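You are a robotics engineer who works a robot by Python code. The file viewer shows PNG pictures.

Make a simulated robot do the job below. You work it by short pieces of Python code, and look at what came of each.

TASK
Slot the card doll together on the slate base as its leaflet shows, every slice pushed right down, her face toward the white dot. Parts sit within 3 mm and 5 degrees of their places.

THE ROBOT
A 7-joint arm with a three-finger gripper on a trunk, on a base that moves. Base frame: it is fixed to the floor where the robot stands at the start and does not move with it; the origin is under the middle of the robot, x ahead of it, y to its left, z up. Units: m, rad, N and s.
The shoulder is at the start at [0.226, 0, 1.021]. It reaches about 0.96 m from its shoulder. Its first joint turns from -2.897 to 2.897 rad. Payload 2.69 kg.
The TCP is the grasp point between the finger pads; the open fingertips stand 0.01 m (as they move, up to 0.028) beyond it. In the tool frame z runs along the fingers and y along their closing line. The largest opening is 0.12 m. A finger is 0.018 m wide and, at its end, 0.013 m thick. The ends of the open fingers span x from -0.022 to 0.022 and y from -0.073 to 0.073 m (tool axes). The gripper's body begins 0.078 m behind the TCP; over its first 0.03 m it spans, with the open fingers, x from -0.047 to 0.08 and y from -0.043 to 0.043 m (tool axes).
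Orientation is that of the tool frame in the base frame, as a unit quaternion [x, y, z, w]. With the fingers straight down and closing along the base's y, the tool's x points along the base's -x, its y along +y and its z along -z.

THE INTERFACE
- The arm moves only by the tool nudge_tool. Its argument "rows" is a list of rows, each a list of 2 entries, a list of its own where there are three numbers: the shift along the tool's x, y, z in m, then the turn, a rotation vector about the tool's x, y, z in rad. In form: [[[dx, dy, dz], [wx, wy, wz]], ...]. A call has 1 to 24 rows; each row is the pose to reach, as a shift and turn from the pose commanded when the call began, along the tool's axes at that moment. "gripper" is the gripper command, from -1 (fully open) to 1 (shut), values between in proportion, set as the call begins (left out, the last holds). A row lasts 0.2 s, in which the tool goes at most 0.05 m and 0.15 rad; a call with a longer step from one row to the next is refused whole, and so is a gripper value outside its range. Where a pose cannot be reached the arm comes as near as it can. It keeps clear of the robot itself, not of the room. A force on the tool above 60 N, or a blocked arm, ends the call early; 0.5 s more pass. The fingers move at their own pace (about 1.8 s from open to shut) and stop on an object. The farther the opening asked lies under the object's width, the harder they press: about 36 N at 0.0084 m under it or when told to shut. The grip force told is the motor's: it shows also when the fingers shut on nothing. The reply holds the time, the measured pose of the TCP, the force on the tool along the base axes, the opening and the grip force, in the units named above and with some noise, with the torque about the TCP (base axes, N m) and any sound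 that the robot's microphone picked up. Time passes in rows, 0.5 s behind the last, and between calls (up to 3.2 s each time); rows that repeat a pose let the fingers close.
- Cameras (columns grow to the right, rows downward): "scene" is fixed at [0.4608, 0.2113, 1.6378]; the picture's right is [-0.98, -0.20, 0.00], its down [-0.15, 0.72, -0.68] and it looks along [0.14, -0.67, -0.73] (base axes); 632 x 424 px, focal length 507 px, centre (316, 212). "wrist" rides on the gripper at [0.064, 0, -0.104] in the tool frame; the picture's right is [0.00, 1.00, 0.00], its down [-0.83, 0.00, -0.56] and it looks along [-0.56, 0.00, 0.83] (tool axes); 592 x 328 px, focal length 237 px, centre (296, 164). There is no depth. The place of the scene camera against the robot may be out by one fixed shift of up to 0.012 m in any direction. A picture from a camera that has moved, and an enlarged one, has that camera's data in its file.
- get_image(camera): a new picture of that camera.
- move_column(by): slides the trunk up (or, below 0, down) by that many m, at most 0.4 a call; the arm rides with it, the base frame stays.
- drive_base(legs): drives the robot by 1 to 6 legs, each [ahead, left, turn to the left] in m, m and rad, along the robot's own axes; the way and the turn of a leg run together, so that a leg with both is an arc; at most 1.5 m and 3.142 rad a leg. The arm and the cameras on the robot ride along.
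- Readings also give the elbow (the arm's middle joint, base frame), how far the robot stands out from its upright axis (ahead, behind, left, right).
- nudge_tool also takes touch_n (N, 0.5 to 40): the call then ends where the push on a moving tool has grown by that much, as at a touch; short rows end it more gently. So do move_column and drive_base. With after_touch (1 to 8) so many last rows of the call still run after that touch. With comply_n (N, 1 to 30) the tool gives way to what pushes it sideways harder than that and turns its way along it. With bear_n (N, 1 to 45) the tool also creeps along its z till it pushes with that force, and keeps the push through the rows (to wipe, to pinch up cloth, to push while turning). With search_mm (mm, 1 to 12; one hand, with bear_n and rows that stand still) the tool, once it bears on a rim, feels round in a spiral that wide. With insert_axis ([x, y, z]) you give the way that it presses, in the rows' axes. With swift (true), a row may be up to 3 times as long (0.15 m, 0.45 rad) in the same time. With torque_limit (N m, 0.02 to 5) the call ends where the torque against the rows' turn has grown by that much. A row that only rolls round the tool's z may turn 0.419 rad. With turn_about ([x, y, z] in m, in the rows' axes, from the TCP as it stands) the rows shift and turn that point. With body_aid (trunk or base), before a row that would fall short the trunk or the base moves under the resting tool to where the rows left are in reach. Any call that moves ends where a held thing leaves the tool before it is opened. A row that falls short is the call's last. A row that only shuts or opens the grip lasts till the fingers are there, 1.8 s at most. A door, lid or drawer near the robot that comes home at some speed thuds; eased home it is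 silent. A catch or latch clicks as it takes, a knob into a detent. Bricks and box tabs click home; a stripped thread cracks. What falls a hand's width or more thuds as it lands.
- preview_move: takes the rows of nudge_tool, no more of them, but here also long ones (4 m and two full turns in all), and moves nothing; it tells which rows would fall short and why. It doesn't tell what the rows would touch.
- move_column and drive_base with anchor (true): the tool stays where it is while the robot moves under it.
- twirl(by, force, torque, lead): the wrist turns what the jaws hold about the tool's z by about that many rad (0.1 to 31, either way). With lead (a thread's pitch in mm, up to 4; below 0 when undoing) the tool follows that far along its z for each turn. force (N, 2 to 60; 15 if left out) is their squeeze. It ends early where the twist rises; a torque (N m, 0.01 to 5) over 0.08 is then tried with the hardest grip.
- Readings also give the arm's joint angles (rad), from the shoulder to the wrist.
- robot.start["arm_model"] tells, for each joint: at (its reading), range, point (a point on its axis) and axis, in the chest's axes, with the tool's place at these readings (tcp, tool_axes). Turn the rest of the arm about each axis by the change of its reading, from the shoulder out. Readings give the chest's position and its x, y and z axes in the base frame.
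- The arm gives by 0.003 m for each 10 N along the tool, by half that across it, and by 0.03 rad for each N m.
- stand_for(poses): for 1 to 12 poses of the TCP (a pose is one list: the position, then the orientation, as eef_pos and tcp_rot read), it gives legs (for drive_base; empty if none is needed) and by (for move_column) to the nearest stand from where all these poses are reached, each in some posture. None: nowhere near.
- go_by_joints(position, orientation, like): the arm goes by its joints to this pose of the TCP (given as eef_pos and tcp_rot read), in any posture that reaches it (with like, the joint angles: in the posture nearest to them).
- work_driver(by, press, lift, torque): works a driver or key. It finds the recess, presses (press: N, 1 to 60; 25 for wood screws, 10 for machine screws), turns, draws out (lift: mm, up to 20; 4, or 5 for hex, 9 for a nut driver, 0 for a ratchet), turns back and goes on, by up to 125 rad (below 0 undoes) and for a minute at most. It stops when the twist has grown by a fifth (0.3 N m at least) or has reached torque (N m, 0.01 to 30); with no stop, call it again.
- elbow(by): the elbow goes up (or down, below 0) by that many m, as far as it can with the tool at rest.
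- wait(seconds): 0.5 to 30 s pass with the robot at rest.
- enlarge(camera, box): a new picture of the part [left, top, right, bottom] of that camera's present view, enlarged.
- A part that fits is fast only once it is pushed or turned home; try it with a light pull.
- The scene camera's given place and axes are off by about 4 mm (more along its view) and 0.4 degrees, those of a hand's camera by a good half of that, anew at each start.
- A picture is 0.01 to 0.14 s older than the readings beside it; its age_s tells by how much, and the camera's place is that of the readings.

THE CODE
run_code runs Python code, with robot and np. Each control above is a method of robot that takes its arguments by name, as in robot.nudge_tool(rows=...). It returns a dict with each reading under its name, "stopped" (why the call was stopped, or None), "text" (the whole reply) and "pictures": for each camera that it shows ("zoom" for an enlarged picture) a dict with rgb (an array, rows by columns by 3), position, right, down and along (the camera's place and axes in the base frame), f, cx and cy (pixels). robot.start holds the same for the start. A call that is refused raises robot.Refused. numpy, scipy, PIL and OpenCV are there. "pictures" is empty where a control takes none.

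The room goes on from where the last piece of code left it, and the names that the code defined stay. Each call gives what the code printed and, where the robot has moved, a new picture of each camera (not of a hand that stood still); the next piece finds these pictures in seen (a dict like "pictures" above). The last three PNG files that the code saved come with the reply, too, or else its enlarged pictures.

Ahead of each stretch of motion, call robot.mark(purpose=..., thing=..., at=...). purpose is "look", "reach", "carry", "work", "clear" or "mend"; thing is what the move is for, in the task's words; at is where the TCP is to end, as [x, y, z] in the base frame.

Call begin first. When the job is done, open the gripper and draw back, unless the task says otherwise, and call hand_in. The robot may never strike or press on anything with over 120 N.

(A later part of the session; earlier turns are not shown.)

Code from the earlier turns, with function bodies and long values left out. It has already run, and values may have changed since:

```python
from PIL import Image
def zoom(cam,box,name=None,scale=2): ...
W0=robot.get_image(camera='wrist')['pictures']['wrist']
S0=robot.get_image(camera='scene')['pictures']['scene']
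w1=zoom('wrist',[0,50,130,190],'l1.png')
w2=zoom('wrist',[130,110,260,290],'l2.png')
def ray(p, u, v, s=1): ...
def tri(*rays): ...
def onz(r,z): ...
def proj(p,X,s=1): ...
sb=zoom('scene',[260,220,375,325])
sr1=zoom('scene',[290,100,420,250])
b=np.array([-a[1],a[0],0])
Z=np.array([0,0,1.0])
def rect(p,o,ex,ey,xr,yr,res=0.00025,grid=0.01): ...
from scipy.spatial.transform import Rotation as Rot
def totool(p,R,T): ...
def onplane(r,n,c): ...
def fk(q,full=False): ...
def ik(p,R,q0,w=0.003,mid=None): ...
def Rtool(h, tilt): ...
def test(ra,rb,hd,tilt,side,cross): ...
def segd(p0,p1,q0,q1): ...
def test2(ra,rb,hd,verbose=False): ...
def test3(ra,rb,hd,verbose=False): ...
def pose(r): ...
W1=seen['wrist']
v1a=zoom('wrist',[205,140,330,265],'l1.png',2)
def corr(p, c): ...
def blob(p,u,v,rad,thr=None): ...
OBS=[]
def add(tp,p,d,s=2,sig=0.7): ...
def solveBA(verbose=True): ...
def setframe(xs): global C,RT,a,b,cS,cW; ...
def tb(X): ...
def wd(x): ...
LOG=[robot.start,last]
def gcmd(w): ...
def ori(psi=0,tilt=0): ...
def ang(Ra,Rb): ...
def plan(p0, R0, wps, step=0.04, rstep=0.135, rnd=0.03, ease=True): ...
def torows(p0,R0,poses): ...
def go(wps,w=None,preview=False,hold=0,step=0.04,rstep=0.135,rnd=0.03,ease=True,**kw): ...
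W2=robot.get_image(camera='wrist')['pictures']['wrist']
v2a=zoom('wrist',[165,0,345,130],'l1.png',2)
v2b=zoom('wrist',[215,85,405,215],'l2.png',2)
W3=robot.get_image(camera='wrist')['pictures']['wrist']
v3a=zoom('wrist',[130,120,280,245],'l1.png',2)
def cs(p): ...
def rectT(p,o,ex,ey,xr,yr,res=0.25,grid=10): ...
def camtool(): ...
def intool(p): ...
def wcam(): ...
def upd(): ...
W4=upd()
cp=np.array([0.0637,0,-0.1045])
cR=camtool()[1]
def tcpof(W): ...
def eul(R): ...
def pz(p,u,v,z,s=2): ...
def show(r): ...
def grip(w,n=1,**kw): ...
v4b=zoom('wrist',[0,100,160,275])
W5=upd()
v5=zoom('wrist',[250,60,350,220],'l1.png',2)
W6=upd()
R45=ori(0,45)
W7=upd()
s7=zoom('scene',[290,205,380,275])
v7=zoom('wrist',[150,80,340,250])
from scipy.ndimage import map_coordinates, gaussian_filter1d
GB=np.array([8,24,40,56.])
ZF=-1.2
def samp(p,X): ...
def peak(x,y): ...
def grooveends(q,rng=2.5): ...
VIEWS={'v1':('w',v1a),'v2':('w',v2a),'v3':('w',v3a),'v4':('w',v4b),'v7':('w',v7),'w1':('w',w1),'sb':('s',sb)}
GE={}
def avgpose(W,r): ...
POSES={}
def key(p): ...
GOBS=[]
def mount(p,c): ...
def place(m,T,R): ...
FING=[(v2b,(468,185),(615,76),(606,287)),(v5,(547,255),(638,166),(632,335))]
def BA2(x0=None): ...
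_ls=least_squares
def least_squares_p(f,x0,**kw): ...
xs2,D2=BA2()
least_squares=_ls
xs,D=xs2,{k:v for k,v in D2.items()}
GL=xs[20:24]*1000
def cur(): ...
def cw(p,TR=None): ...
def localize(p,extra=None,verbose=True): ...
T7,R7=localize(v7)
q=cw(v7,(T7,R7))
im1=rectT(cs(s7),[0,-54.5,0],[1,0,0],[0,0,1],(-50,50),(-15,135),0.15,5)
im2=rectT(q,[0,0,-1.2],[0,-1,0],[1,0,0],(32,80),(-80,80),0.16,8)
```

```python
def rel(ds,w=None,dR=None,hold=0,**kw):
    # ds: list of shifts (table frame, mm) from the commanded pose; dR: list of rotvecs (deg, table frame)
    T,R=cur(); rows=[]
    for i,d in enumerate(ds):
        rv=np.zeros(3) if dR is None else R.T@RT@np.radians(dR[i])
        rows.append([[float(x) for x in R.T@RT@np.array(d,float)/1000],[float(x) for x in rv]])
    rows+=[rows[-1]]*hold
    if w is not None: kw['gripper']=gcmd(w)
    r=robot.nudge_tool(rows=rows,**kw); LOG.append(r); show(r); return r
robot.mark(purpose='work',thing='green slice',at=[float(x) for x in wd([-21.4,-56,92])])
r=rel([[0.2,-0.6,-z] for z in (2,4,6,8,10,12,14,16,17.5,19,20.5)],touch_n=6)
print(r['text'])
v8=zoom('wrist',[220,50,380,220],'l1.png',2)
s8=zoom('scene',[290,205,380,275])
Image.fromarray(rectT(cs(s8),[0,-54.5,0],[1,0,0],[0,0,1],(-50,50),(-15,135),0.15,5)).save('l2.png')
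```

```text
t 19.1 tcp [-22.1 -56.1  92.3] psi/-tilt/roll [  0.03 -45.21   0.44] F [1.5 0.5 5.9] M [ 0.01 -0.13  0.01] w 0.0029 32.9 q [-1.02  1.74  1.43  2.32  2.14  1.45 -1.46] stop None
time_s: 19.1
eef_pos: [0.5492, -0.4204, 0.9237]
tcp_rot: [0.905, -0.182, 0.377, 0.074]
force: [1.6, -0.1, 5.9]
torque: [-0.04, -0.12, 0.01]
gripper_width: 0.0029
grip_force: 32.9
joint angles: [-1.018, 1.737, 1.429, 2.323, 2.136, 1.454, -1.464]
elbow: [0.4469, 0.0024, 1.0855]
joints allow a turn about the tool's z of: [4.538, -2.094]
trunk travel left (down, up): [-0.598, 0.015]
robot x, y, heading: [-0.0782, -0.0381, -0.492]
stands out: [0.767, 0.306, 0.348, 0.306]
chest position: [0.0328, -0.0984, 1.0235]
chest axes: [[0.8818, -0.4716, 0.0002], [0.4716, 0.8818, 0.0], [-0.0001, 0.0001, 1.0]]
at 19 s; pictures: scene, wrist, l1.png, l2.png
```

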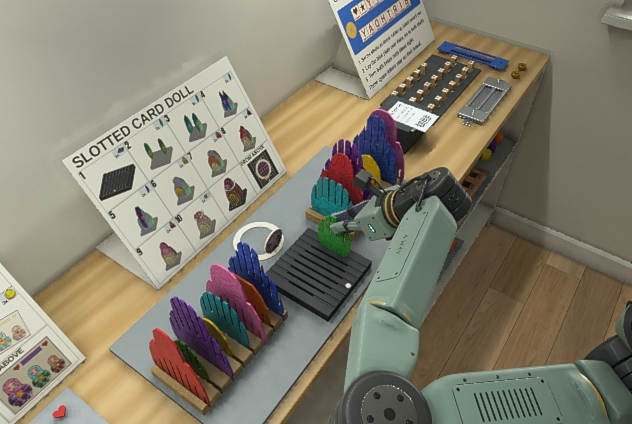

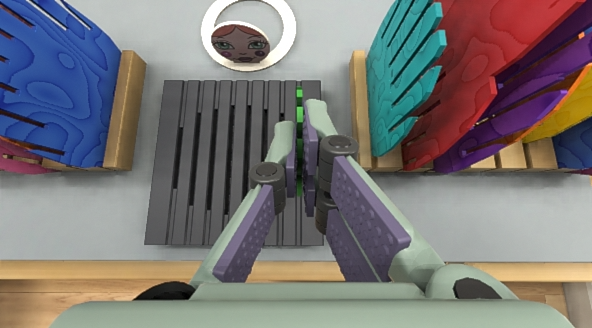

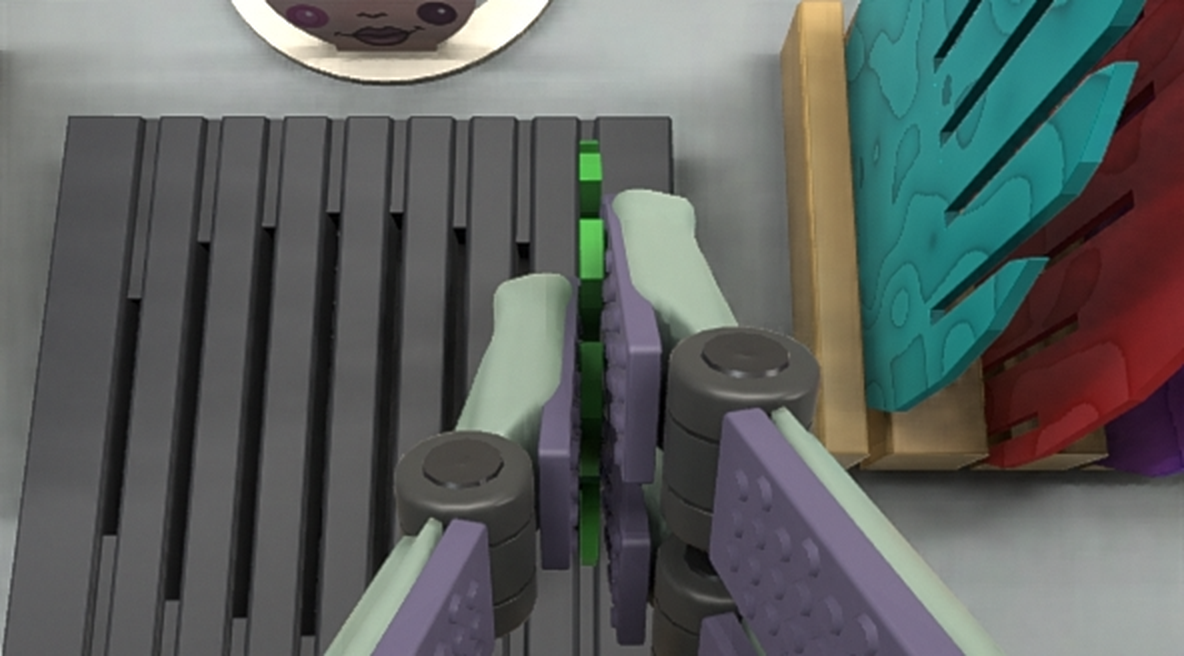

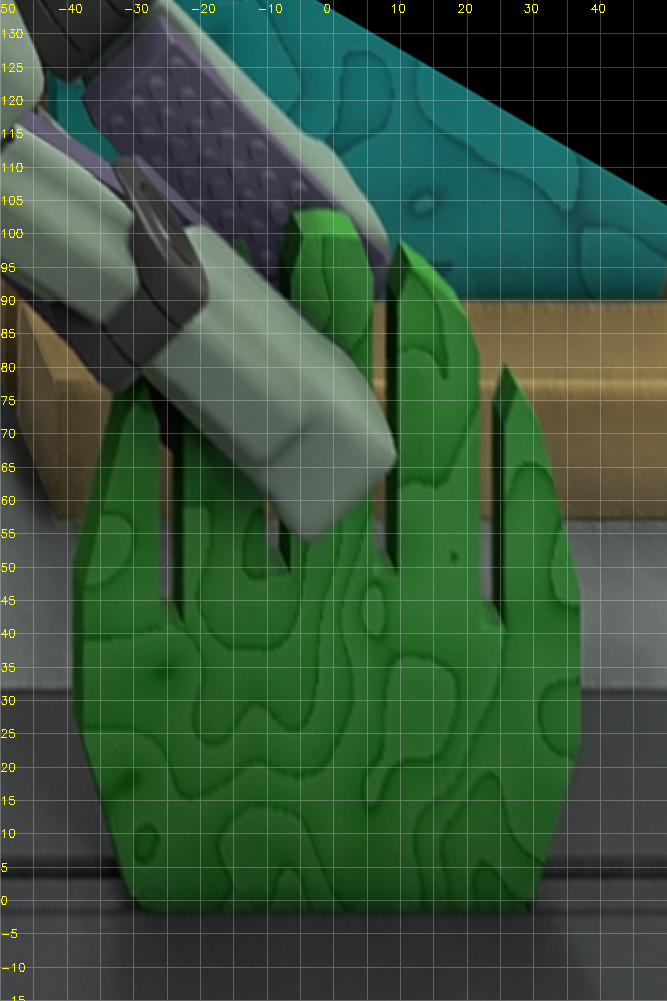

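```python
v8l=zoom('wrist',[140,70,340,250]); cur(); T8,R8=localize(v8l)
r=rel([[0,0,-1.2],[0,0,-2.5]],hold=2)
cur(); v9l=zoom('wrist',[140,70,340,250]); T9,R9=localize(v9l)
s9=zoom('scene',[290,205,380,275])
Image.fromarray(np.hstack([rectT(cs(s),[0,-54.5,0],[1,0,0],[0,0,1],(-50,50),(-15,115),0.15,5) for s in (s8,s9)])).save('l2.png')
```

```text
loc n 11 rms 0.49 tcp [-21.64 -56.19  92.92] [  0.   -45.21   0.42] shift [ 0.5  -0.11  0.61]
t 20.0 tcp [-22.3 -56.1  92.3] psi/-tilt/roll [  0.03 -45.27   0.42] F [1.2 0.1 9.2] M [ 0.   -0.09  0.  ] w 0.0029 33.0 q [-1.02  1.74  1.43  2.32  2.14  1.45 -1.46] stop None
    ['mean force: [1.31, -0.15, 9.25]']
loc n 11 rms 0.52 tcp [-21.73 -56.19  92.84] [  0.   -45.28   0.41] shift [ 0.54 -0.1   0.56]
at 20 s; pictures: scene, wrist, l2.png
```

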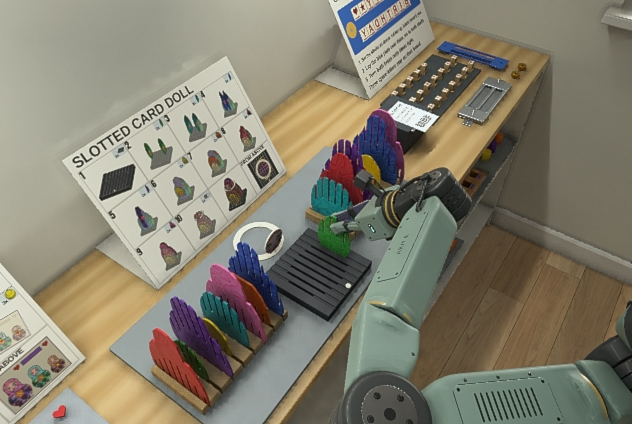

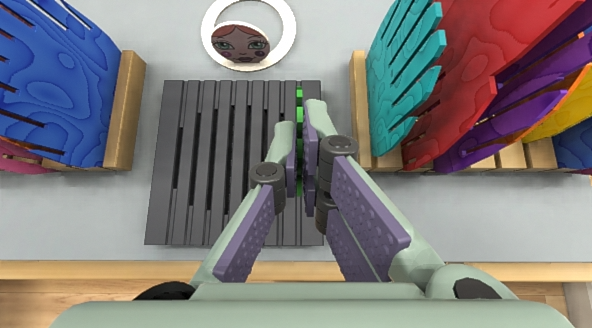

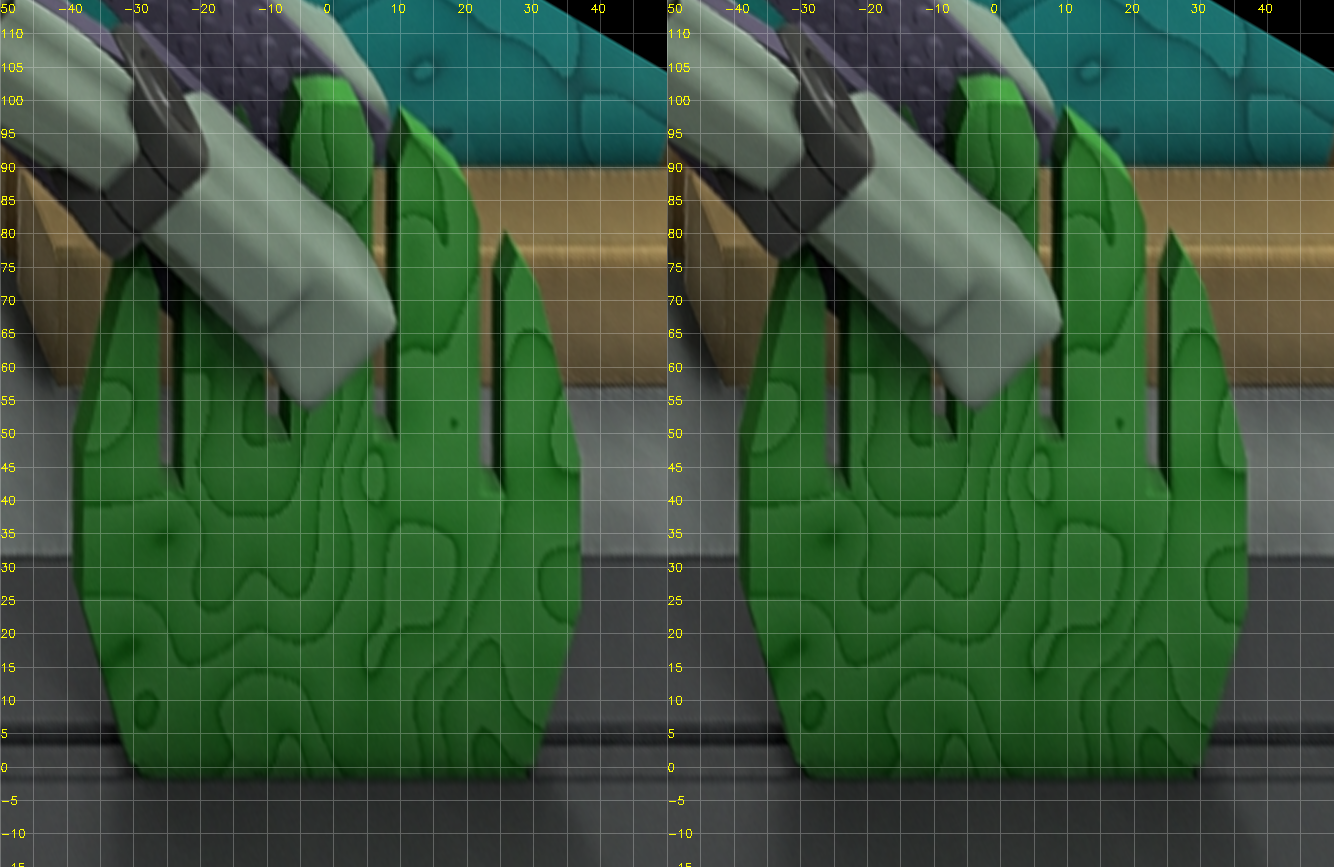

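```python
r=rel([[0,0,1.0]],hold=3)
cur(); v9l=zoom('wrist',[140,70,340,250]); T9,R9=localize(v9l)
```

```text
t 20.9 tcp [-22.2 -56.1  92.3] psi/-tilt/roll [  0.05 -45.21   0.39] F [ 1.2 -0.1  6.1] M [ 0.03 -0.11 -0.01] w 0.0029 33.3 q [-1.02  1.74  1.43  2.32  2.14  1.45 -1.46] stop None
    ['mean force: [0.91, -0.19, 7.21]']
loc n 11 rms 0.51 tcp [-21.63 -56.16  92.88] [  0.02 -45.22   0.38] shift [ 0.59 -0.1   0.61]
at 21 s; pictures: scene, wrist, 102_zoom.png
```

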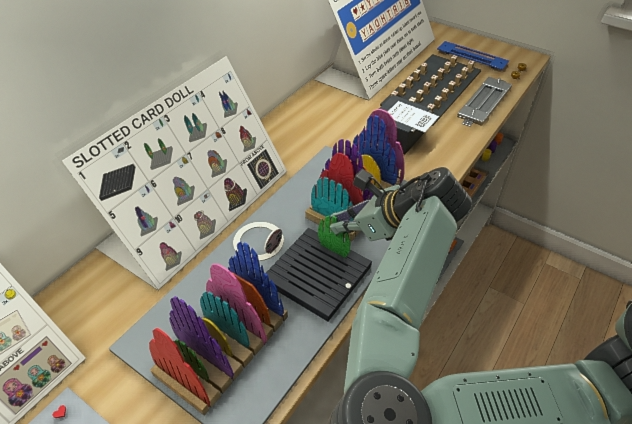

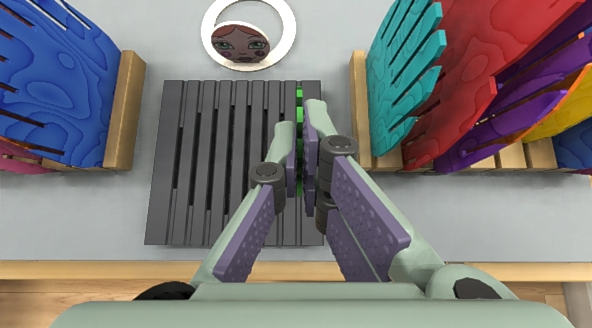

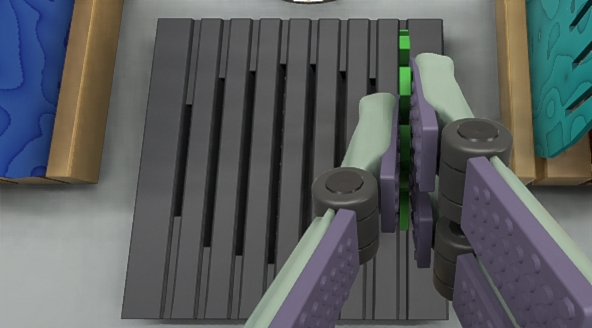

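```python
r=rel([[0,0,2.5],[0,0,5.0]],hold=3)
cur(); v9l=zoom('wrist',[140,70,340,250]); T9,R9=localize(v9l)
s10=zoom('scene',[290,205,380,275])
Image.fromarray(np.hstack([rectT(cs(s),[0,-54.5,0],[1,0,0],[0,0,1],(-50,50),(-15,115),0.15,5) for s in (s9,s10)])).save('l2.png')
```

```text
t 22.0 tcp [-21.8 -56.1  93.7] psi/-tilt/roll [  0.11 -44.91   0.42] F [ 1.3  0.2 -0.5] M [ 0.03 -0.12  0.  ] w 0.0029 32.9 q [-1.02  1.74  1.42  2.32  2.13  1.45 -1.46] stop None
    ['mean force: [0.65, -0.18, -0.49]']
loc n 11 rms 0.53 tcp [-21.09 -56.2   93.71] [  0.   -44.9    0.42] shift [ 0.67 -0.08  0.02]
at 22 s; pictures: scene, wrist, l2.png
```

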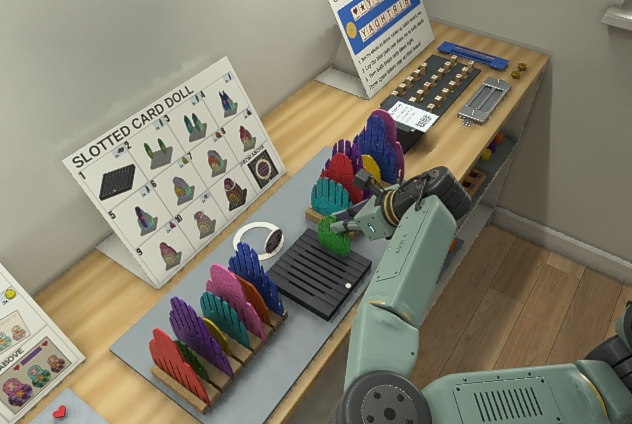

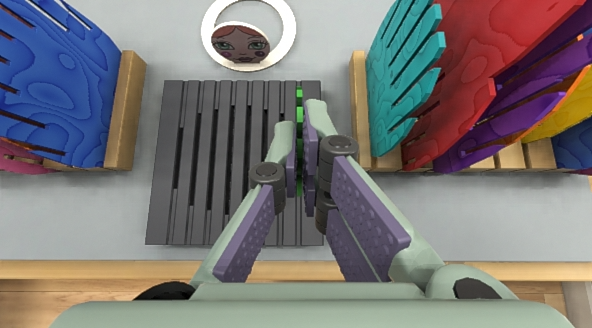

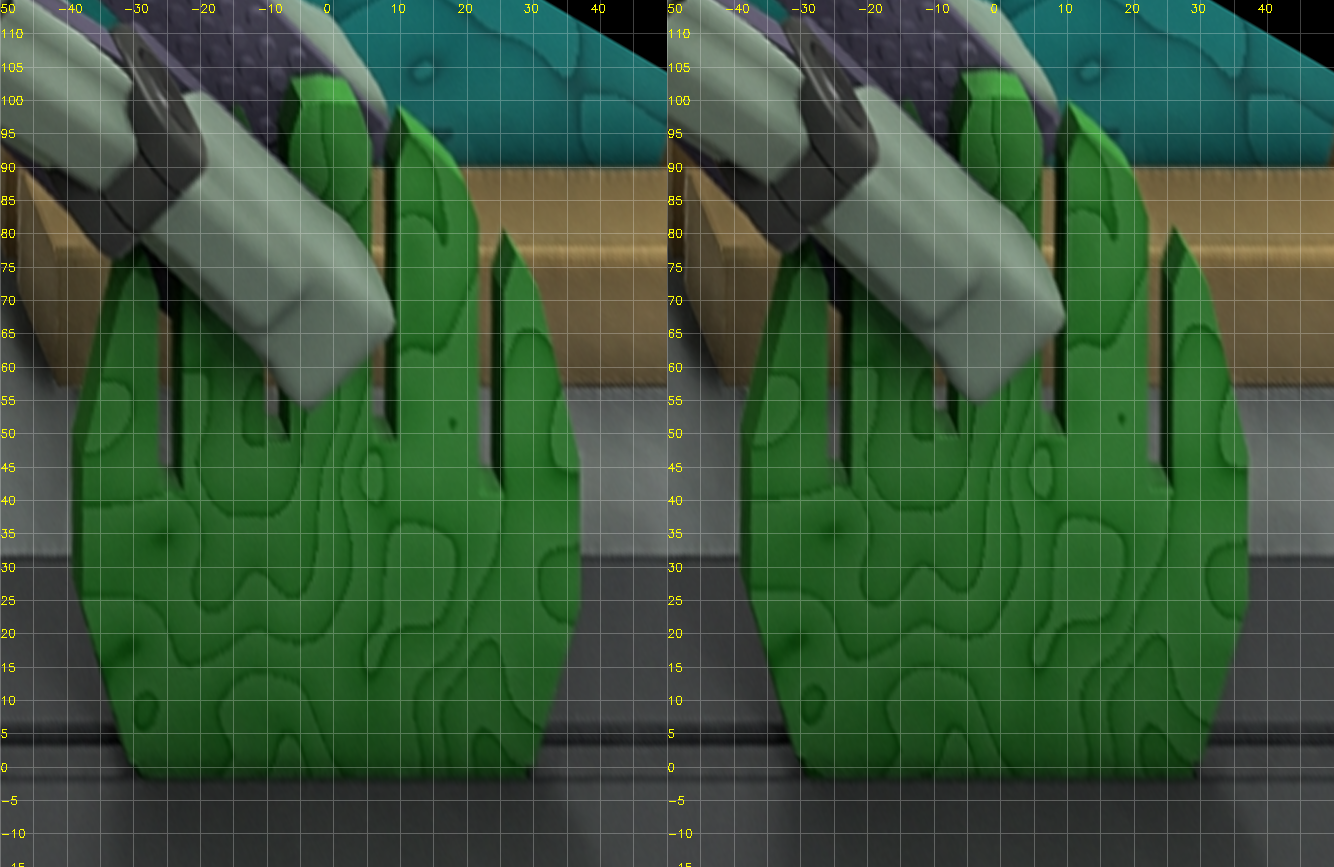

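```python
sA=zoom('scene',[140,285,240,415])
ims=[rectT(cs(sA),[50,bb,0],[1,0,0],[0,0,1],(-75,75),(-10,200),0.28,10) for bb in (266.5,294.5,322.5)]
Image.fromarray(np.hstack(ims)).save('l1.png')
sB=zoom('scene',[295,100,410,240])
ims=[rectT(cs(sr1),[50,bb,0],[1,0,0],[0,0,1],(-75,75),(-10,200),0.28,10) for bb in (-123.5,-179.5,-291.5)]
Image.fromarray(np.hstack(ims)).save('l2.png')
```

```text
at 22 s; pictures: l1.png, l2.png
```

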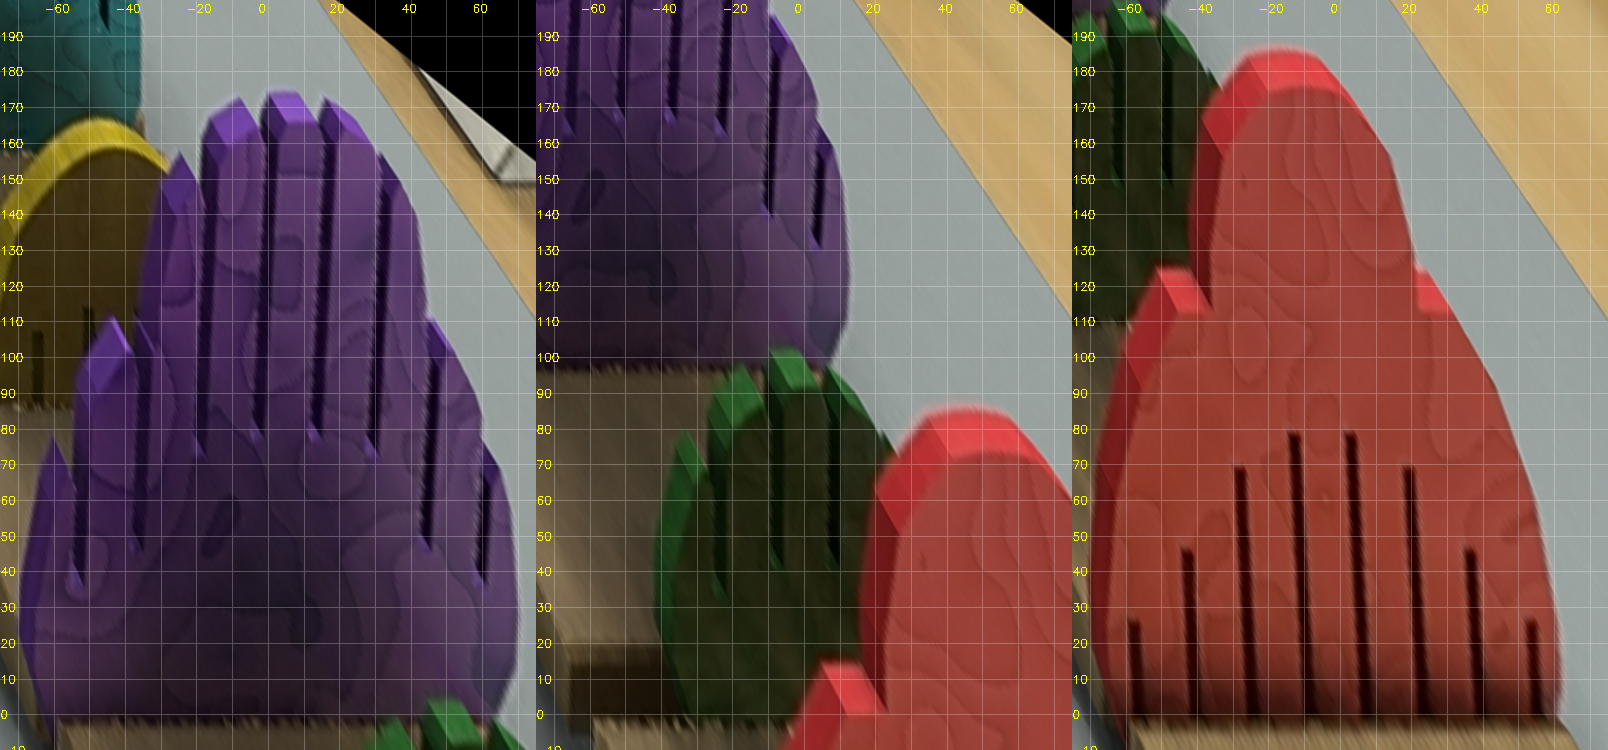

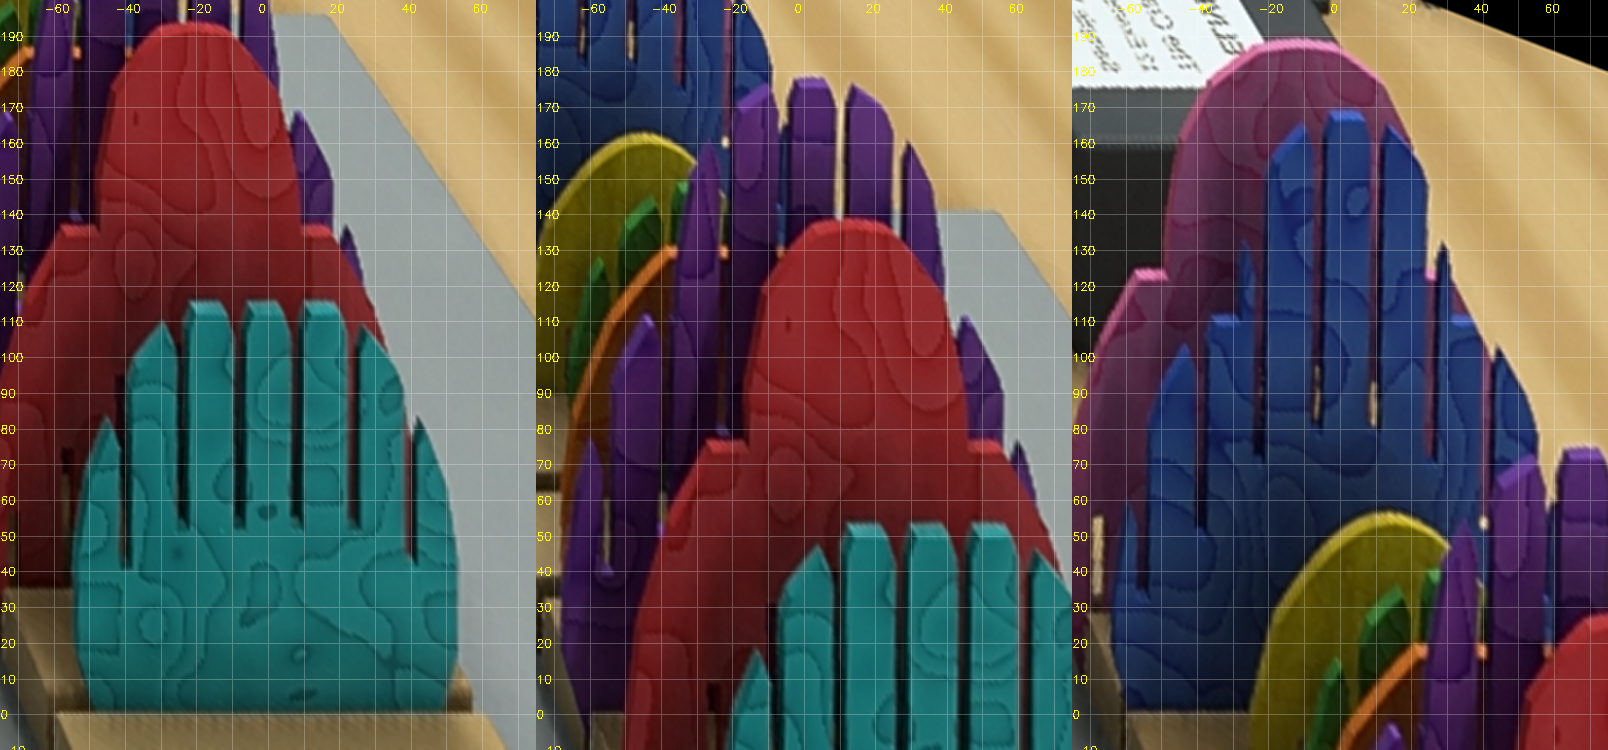

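```python
robot.mark(purpose='clear',thing='green slice',at=[float(x) for x in wd([-50,-56,122])])
r=rel([[0,0,-0.5]],w=9,hold=1)
robot.mark(purpose='reach',thing='second green slice',at=[float(x) for x in wd([24.2,293,78.2])])
R55=ori(0,55)
wp=[(wd([-58,-56,130]),R45),(wd([-62,293,139]),R55),(wd([-12.7,293.3,104]),R55)]
go(wp,preview=True,rnd=[0.015,0.025])
r=go(wp,rnd=[0.015,0.025])
v10=zoom('wrist',[250,60,350,220],'l1.png',2)
s11=zoom('scene',[290,205,380,275])
Image.fromarray(np.hstack([rectT(cs(s),[0,-54.5,0],[1,0,0],[0,0,1],(-50,50),(-15,115),0.15,5) for s in (s9,s11)])).save('l2.png')
```

```text
t 22.6 tcp [-21.9 -55.5  91.8] psi/-tilt/roll [  0.14 -44.89   0.3 ] F [ 1.   0.4 -0.1] M [-0.    0.01  0.03] w 0.0079 0.0 q [-1.02  1.74  1.43  2.32  2.13  1.45 -1.46] stop None
13 every row is in reach
t 25.7 tcp [-11.7 292.7 105.7] psi/-tilt/roll [ -0.25 -54.97  -0.03] F [ 1.  -0.1 -0.8] M [0.   0.   0.01] w 0.0079 0.1 q [-1.8   1.41  1.33  2.11  1.96  0.96 -0.44] stop None
at 26 s; pictures: scene, wrist, l1.png, l2.png
```

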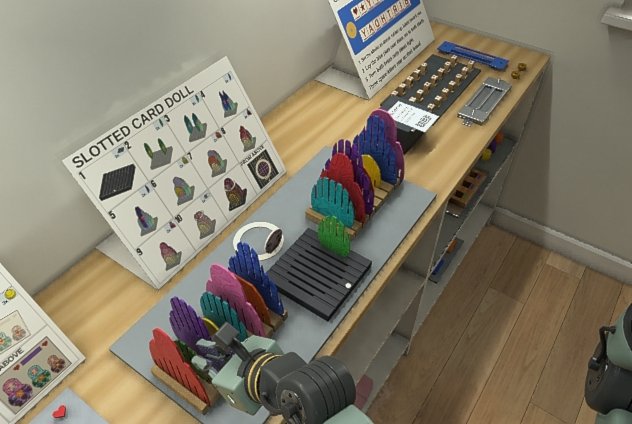

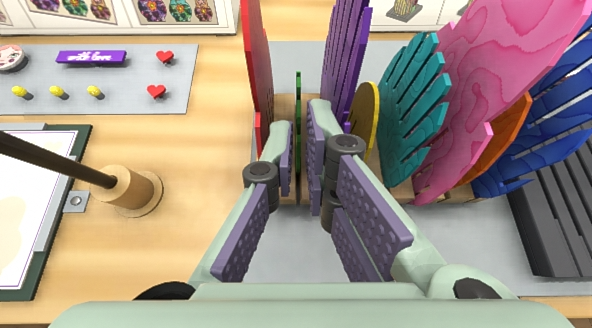

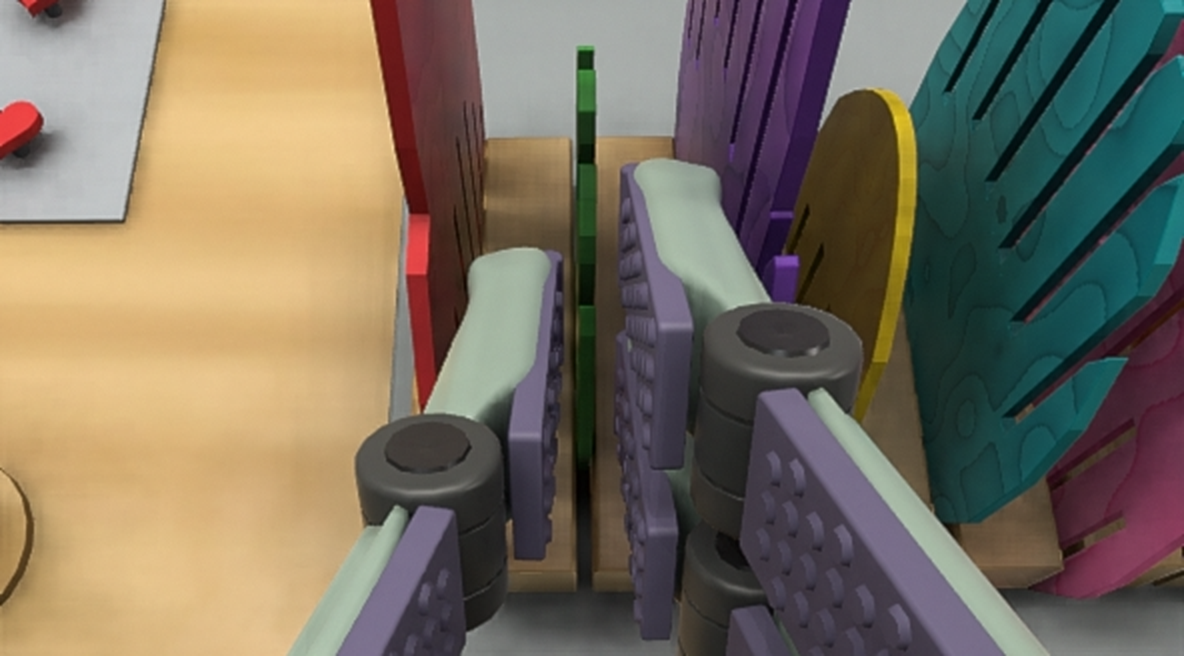

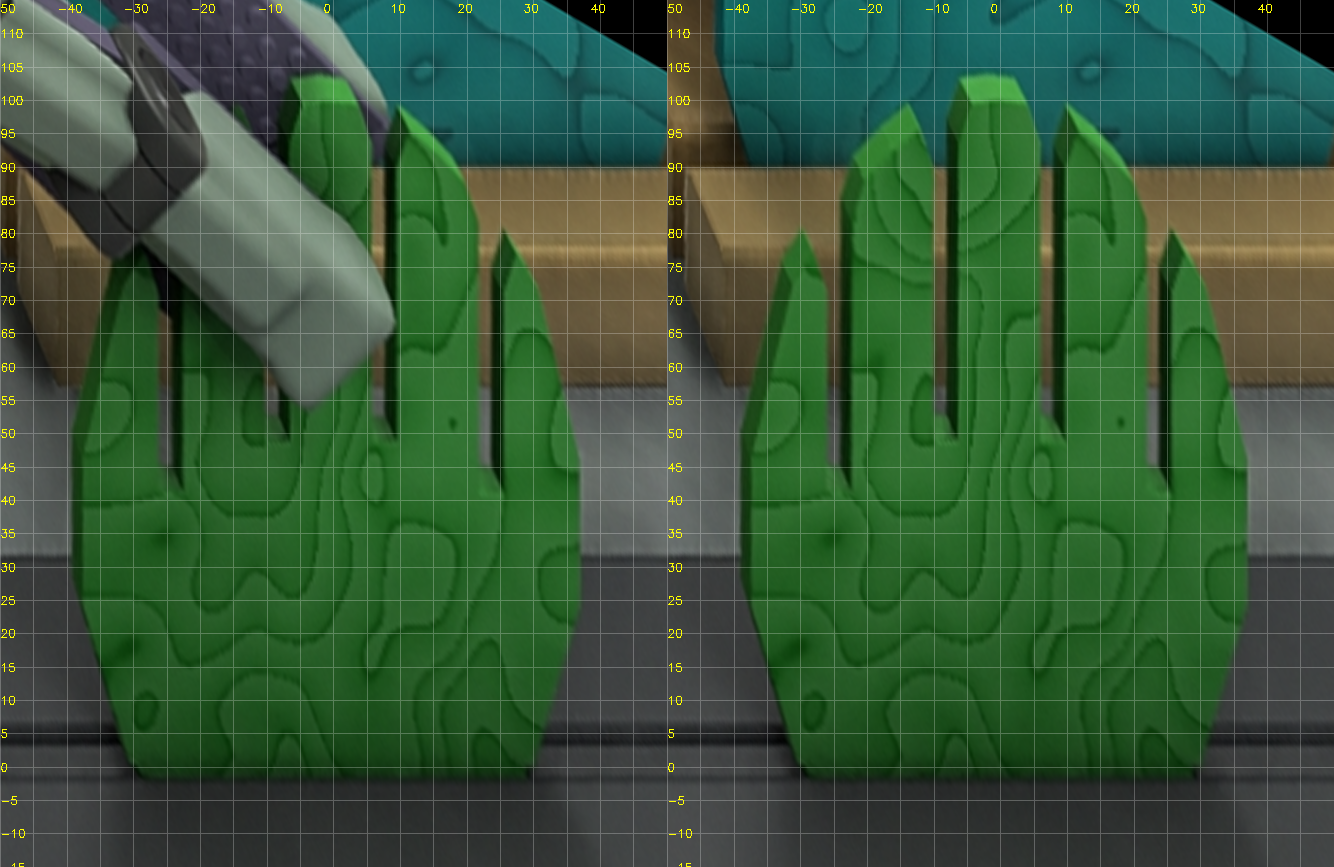

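```python
T,R=cur(); q=cw(v10); print(tb(T),tb(q['position']))
for v,z in (((587,70),92.5),((586,48),88),((588,166),88),((586,310),72),((584.5,570),1.2),((582.5,140),1.2),((419,245),100.5),((786,262),108)):
    print(v,pz(q,*v,z))
Wp=wcam(); print('pole',pz(cw(Wp),137,193,-22,1), tri(ray(cw(Wp),137,193),ray(cw(w2),935,322,2)))
print('pole top',tb(tri(ray(cw(Wp),20,148),ray(cw(w2),927,556,2))[0]), [tb(onplane(ray(cw(w2),927,556,2),b,C@b+x)) for x in (0.43,0.44)])
```

```text
[-11.7342 292.6818 105.6528] [-59.0746 295.264  219.6974]
(587, 70) [ 52.3422 292.5427  92.5   ]
(586, 48) [ 60.9803 292.5661  88.    ]
(588, 166) [ 36.8639 292.4966  88.    ]
(586, 310) [ 19.1147 292.8345  72.    ]
(584.5, 570) [-10.0414 292.7158   1.2   ]
(582.5, 140) [108.5571 292.0734   1.2   ]
(419, 245) [ 14.5242 316.8618 100.5   ]
(786, 262) [  7.0043 266.9721 108.    ]
pole [  2.6322 460.6227 -22.    ] (array([0.7742, 0.0473, 0.8057]), [np.float64(0.0009064503788787506), np.float64(0.0009064503788787987)])
pole top [  3.1257 459.1965  99.9408] [array([-82.1632, 430.    , 167.8462]), array([-55.2548, 440.    , 148.8904])]
at 26 s; pictures: none, as the robot has not moved
```

```python
r=rel([[35.9*s,0.1*s,-27.4*s] for s in (0.2,0.45,0.7,0.9,1.0)])
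v11=zoom('wrist',[250,60,350,220],'l1.png',2)
if abs(np.array(r['force'])).max()<2.5:
    r=grip(0)
    v12=zoom('wrist',[250,60,350,220],'l2.png',2)
```

```text
t 27.2 tcp [ 23.6 292.3  77.5] psi/-tilt/roll [ -0.2  -55.05  -0.15] F [ 0.9 -0.1  0.3] M [-0.    0.01  0.01] w 0.0079 0.1 q [-1.72  1.38  1.38  2.02  2.04  0.93 -0.44] stop None
t 27.9 tcp [ 23.6 292.3  77.4] psi/-tilt/roll [ -0.2  -55.05  -0.14] F [0.6 1.3 0.2] M [ 0.   -0.01  0.01] w 0.0032 30.2 q [-1.72  1.38  1.38  2.02  2.04  0.93 -0.44] stop None
    ['mean force: [-0.17, -0.23, -0.31]']
at 28 s; pictures: scene, wrist, l1.png, l2.png
```

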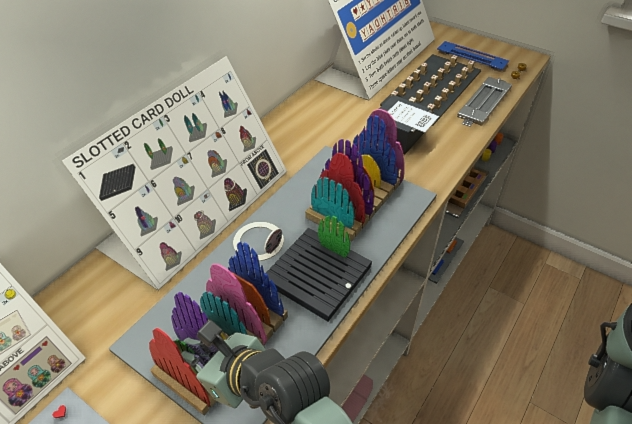

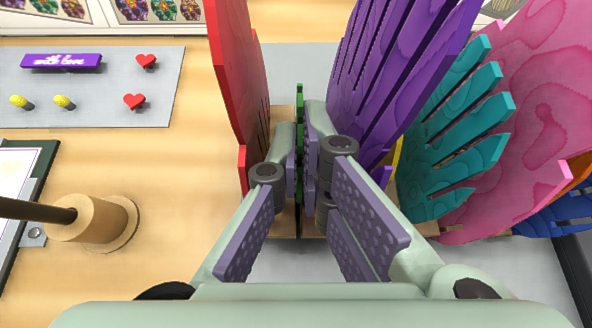

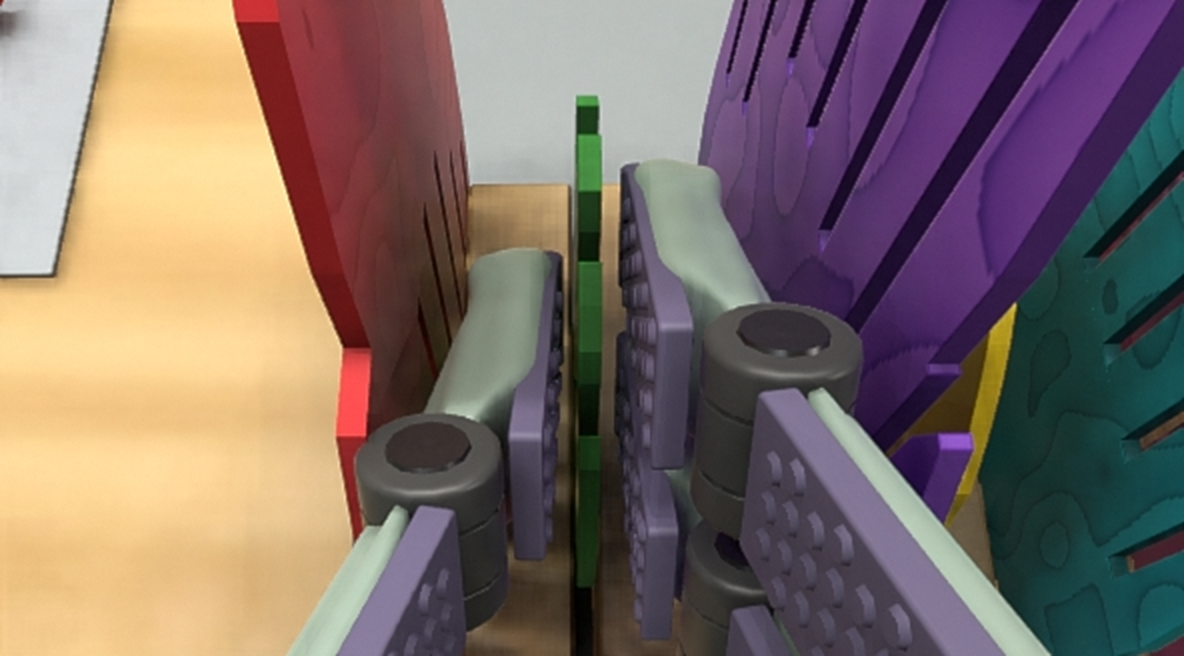

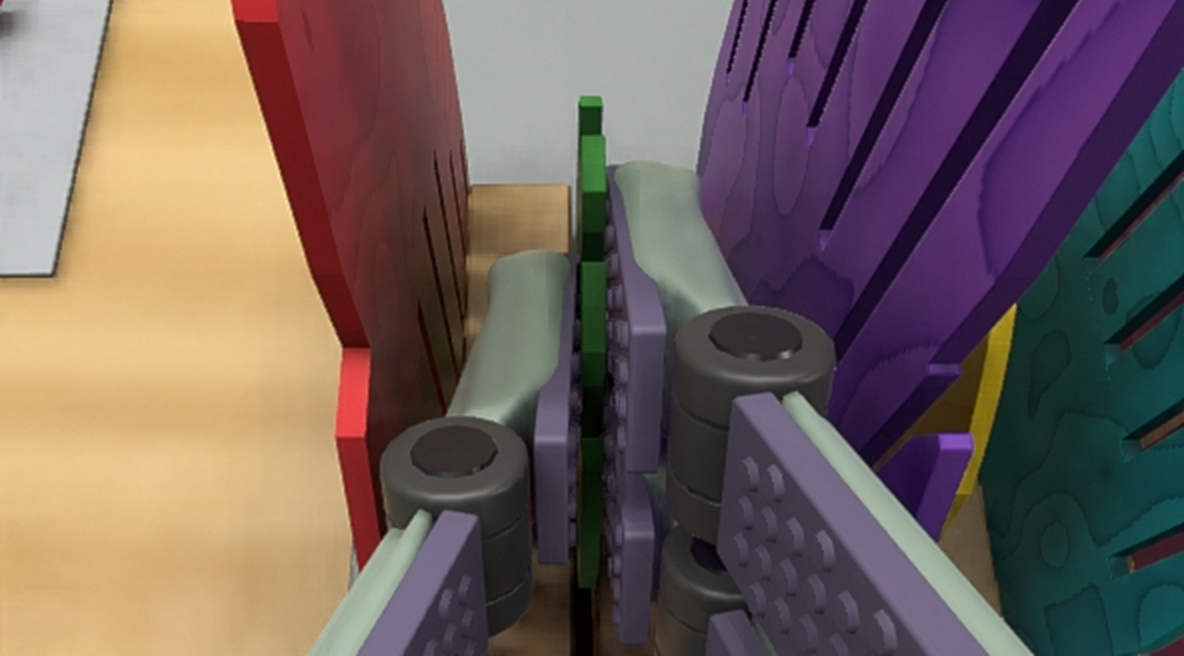

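```python
robot.mark(purpose='carry',thing='second green slice',at=[float(x) for x in wd([-26.5,56,84.5])])
wp=[(wd([23.6,292.3,112]),R55),(wd([-93,292.3,132]),R55),(wd([-93,105,132]),R55),(wd([-26.5,56,102.5]),R55)]
go(wp,preview=True,rnd=[0.011,0.018,0.03],step=0.035)
```

```text
14 would fall short: row 10 (row 10: joint 4 at its end (1 is at the shoulder); short by 0.012 m and 0.0 rad; another posture of the arm reaches the last pose; with body_aid the robot looks for a place from which the rows are in reach)
at 28 s; pictures: scene, wrist
```

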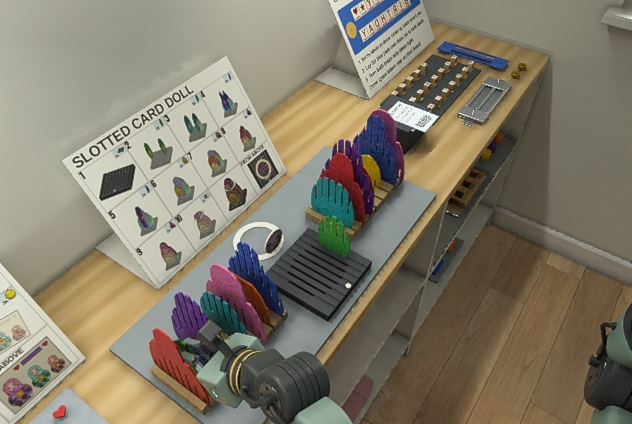

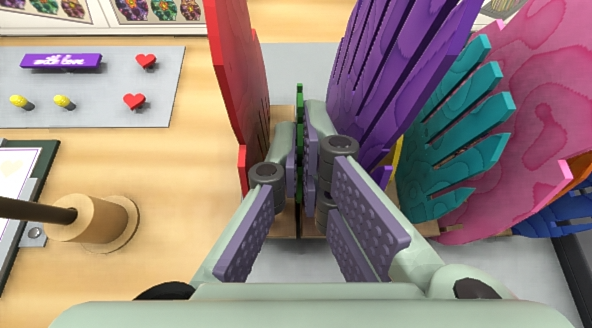

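```python
wp=[(wd([23.6,292.3,112]),R55),(wd([-90,292.3,134]),ori(0,50)),(wd([-80,100,145]),ori(0,42)),(wd([-26.5,56,102.5]),R55)]
go(wp+[(wd([-26.5,56,80]),R55)],preview=True,rnd=[0.011,0.018,0.03,0.001],step=0.035)
def chest():
    r=LOG[-1]; return np.array(r['chest position']),np.array(r['chest axes']).T
def ikw(p,R,q=None):
    c,Rc=chest(); 
    return ik(Rc.T@(p-c),Rc.T@R,np.array(LOG[-1]['joint angles']) if q is None else q)
c,Rc=chest(); print(tb(c), tb(c+Rc@fk(np.array(LOG[-1]['joint angles']))[0]))
for p,R in wp+[(wd([-26.5,56,80]),R55)]: print(ikw(p,R))
```

```text
14 every row is in reach
[-622.2592   39.2619  189.3274] [ 23.1109 292.8608  78.0962]
(array([-1.7033,  1.4291,  1.3231,  2.0158,  1.976 ,  0.9656, -0.4514]), np.float64(5.5789064808026866e-08), np.float64(0.5497834041330583))
(array([-1.9567,  1.4391,  1.2138,  2.2424,  1.7679,  1.1153, -0.3921]), np.float64(5.756415489946898e-05), np.float64(0.3231973586795407))
(array([-1.5466,  1.6643,  1.1582,  2.4159,  1.814 ,  1.3699, -1.0194]), np.float64(0.00010960323736591872), np.float64(0.14973336718040153))
(array([-1.3795,  1.4616,  1.3631,  2.4561,  2.3534,  1.378 , -1.1559]), np.float64(0.00011059999871956129), np.float64(0.10948225814065404))
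(array([-1.4144,  1.6654,  1.5145,  2.4644,  2.3936,  1.2001, -1.3472]), np.float64(0.00011943726527136011), np.float64(0.10123124380443382))
at 28 s; pictures: scene, wrist
```

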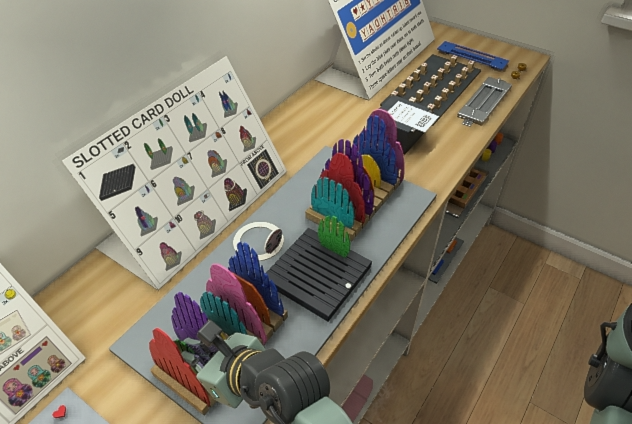

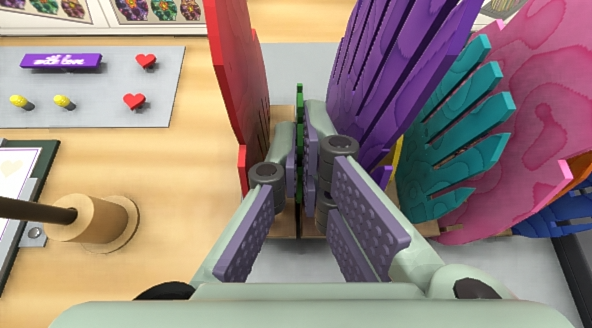

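```python
r=go(wp,rnd=[0.011,0.018,0.03],step=0.035)
def edgeon(p,T,R,rows,z):
    # lateral centre of a coloured band near the picture's middle, at given picture rows (full-picture coords)
    pass
def hover(b0,name,H=135,box=None,hw=55):
    cur(); vl=zoom('wrist',[170,95,430,290]); Tl,Rl=localize(vl)
    vz=zoom('wrist',[262,60,338,280]) 
    vz1=zoom('wrist',[262,75,338,175]); vz2=zoom('wrist',[262,165,338,265])
    q=cw(vz1,(Tl,Rl)); print('cam',tb(q['position']).round(2))
    i1=rectT(q,[0,0,-1.2],[0,-1,0],[1,0,0],(-b0-16,-b0+16),(-80,110),0.19,4)
    i2=rectT(cw(vz2,(Tl,Rl)),[0,0,-1.2],[0,-1,0],[1,0,0],(-b0-16,-b0+16),(-80,110),0.19,4)
    X=wd([[aa,b0,zz] for aa in(-hw,hw) for zz in(-10,H)]); uv=proj(cs(S0),X)
    s=zoom('scene',[int(uv[:,0].min()-3),int(uv[:,1].min()-3),int(uv[:,0].max()+3),int(uv[:,1].max()+3)])
    i0=rectT(cs(s),[0,b0+1.5,0],[1,0,0],[0,0,1],(-hw,hw),(-15,H),(H+15)/1000,5)
    h=min(i0.shape[0],i1.shape[0],i2.shape[0])
    Image.fromarray(np.hstack([i0[:h],i1[:h],i2[:h]])).save(name)
    return Tl,Rl,vz1,vz2,s
Tl,Rl,vz1,vz2,sz=hover(56,'l1.png')
```

```text
t 31.0 tcp [-25.5  57.7 100.9] psi/-tilt/roll [ -0.19 -54.74   0.11] F [-0.7  0.1 -0.5] M [ 0.01  0.02 -0.01] w 0.0032 33.2 q [-1.41  1.64  1.43  2.45  2.32  1.25 -1.28] stop None
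loc n 5 rms 2.6 tcp [-23.85  56.29  99.86] [ -0.15 -54.73   0.11] shift [ 1.66 -1.41 -1.01]
cam [-70.74  58.54 214.1 ]
at 31 s; pictures: scene, wrist, l1.png
```

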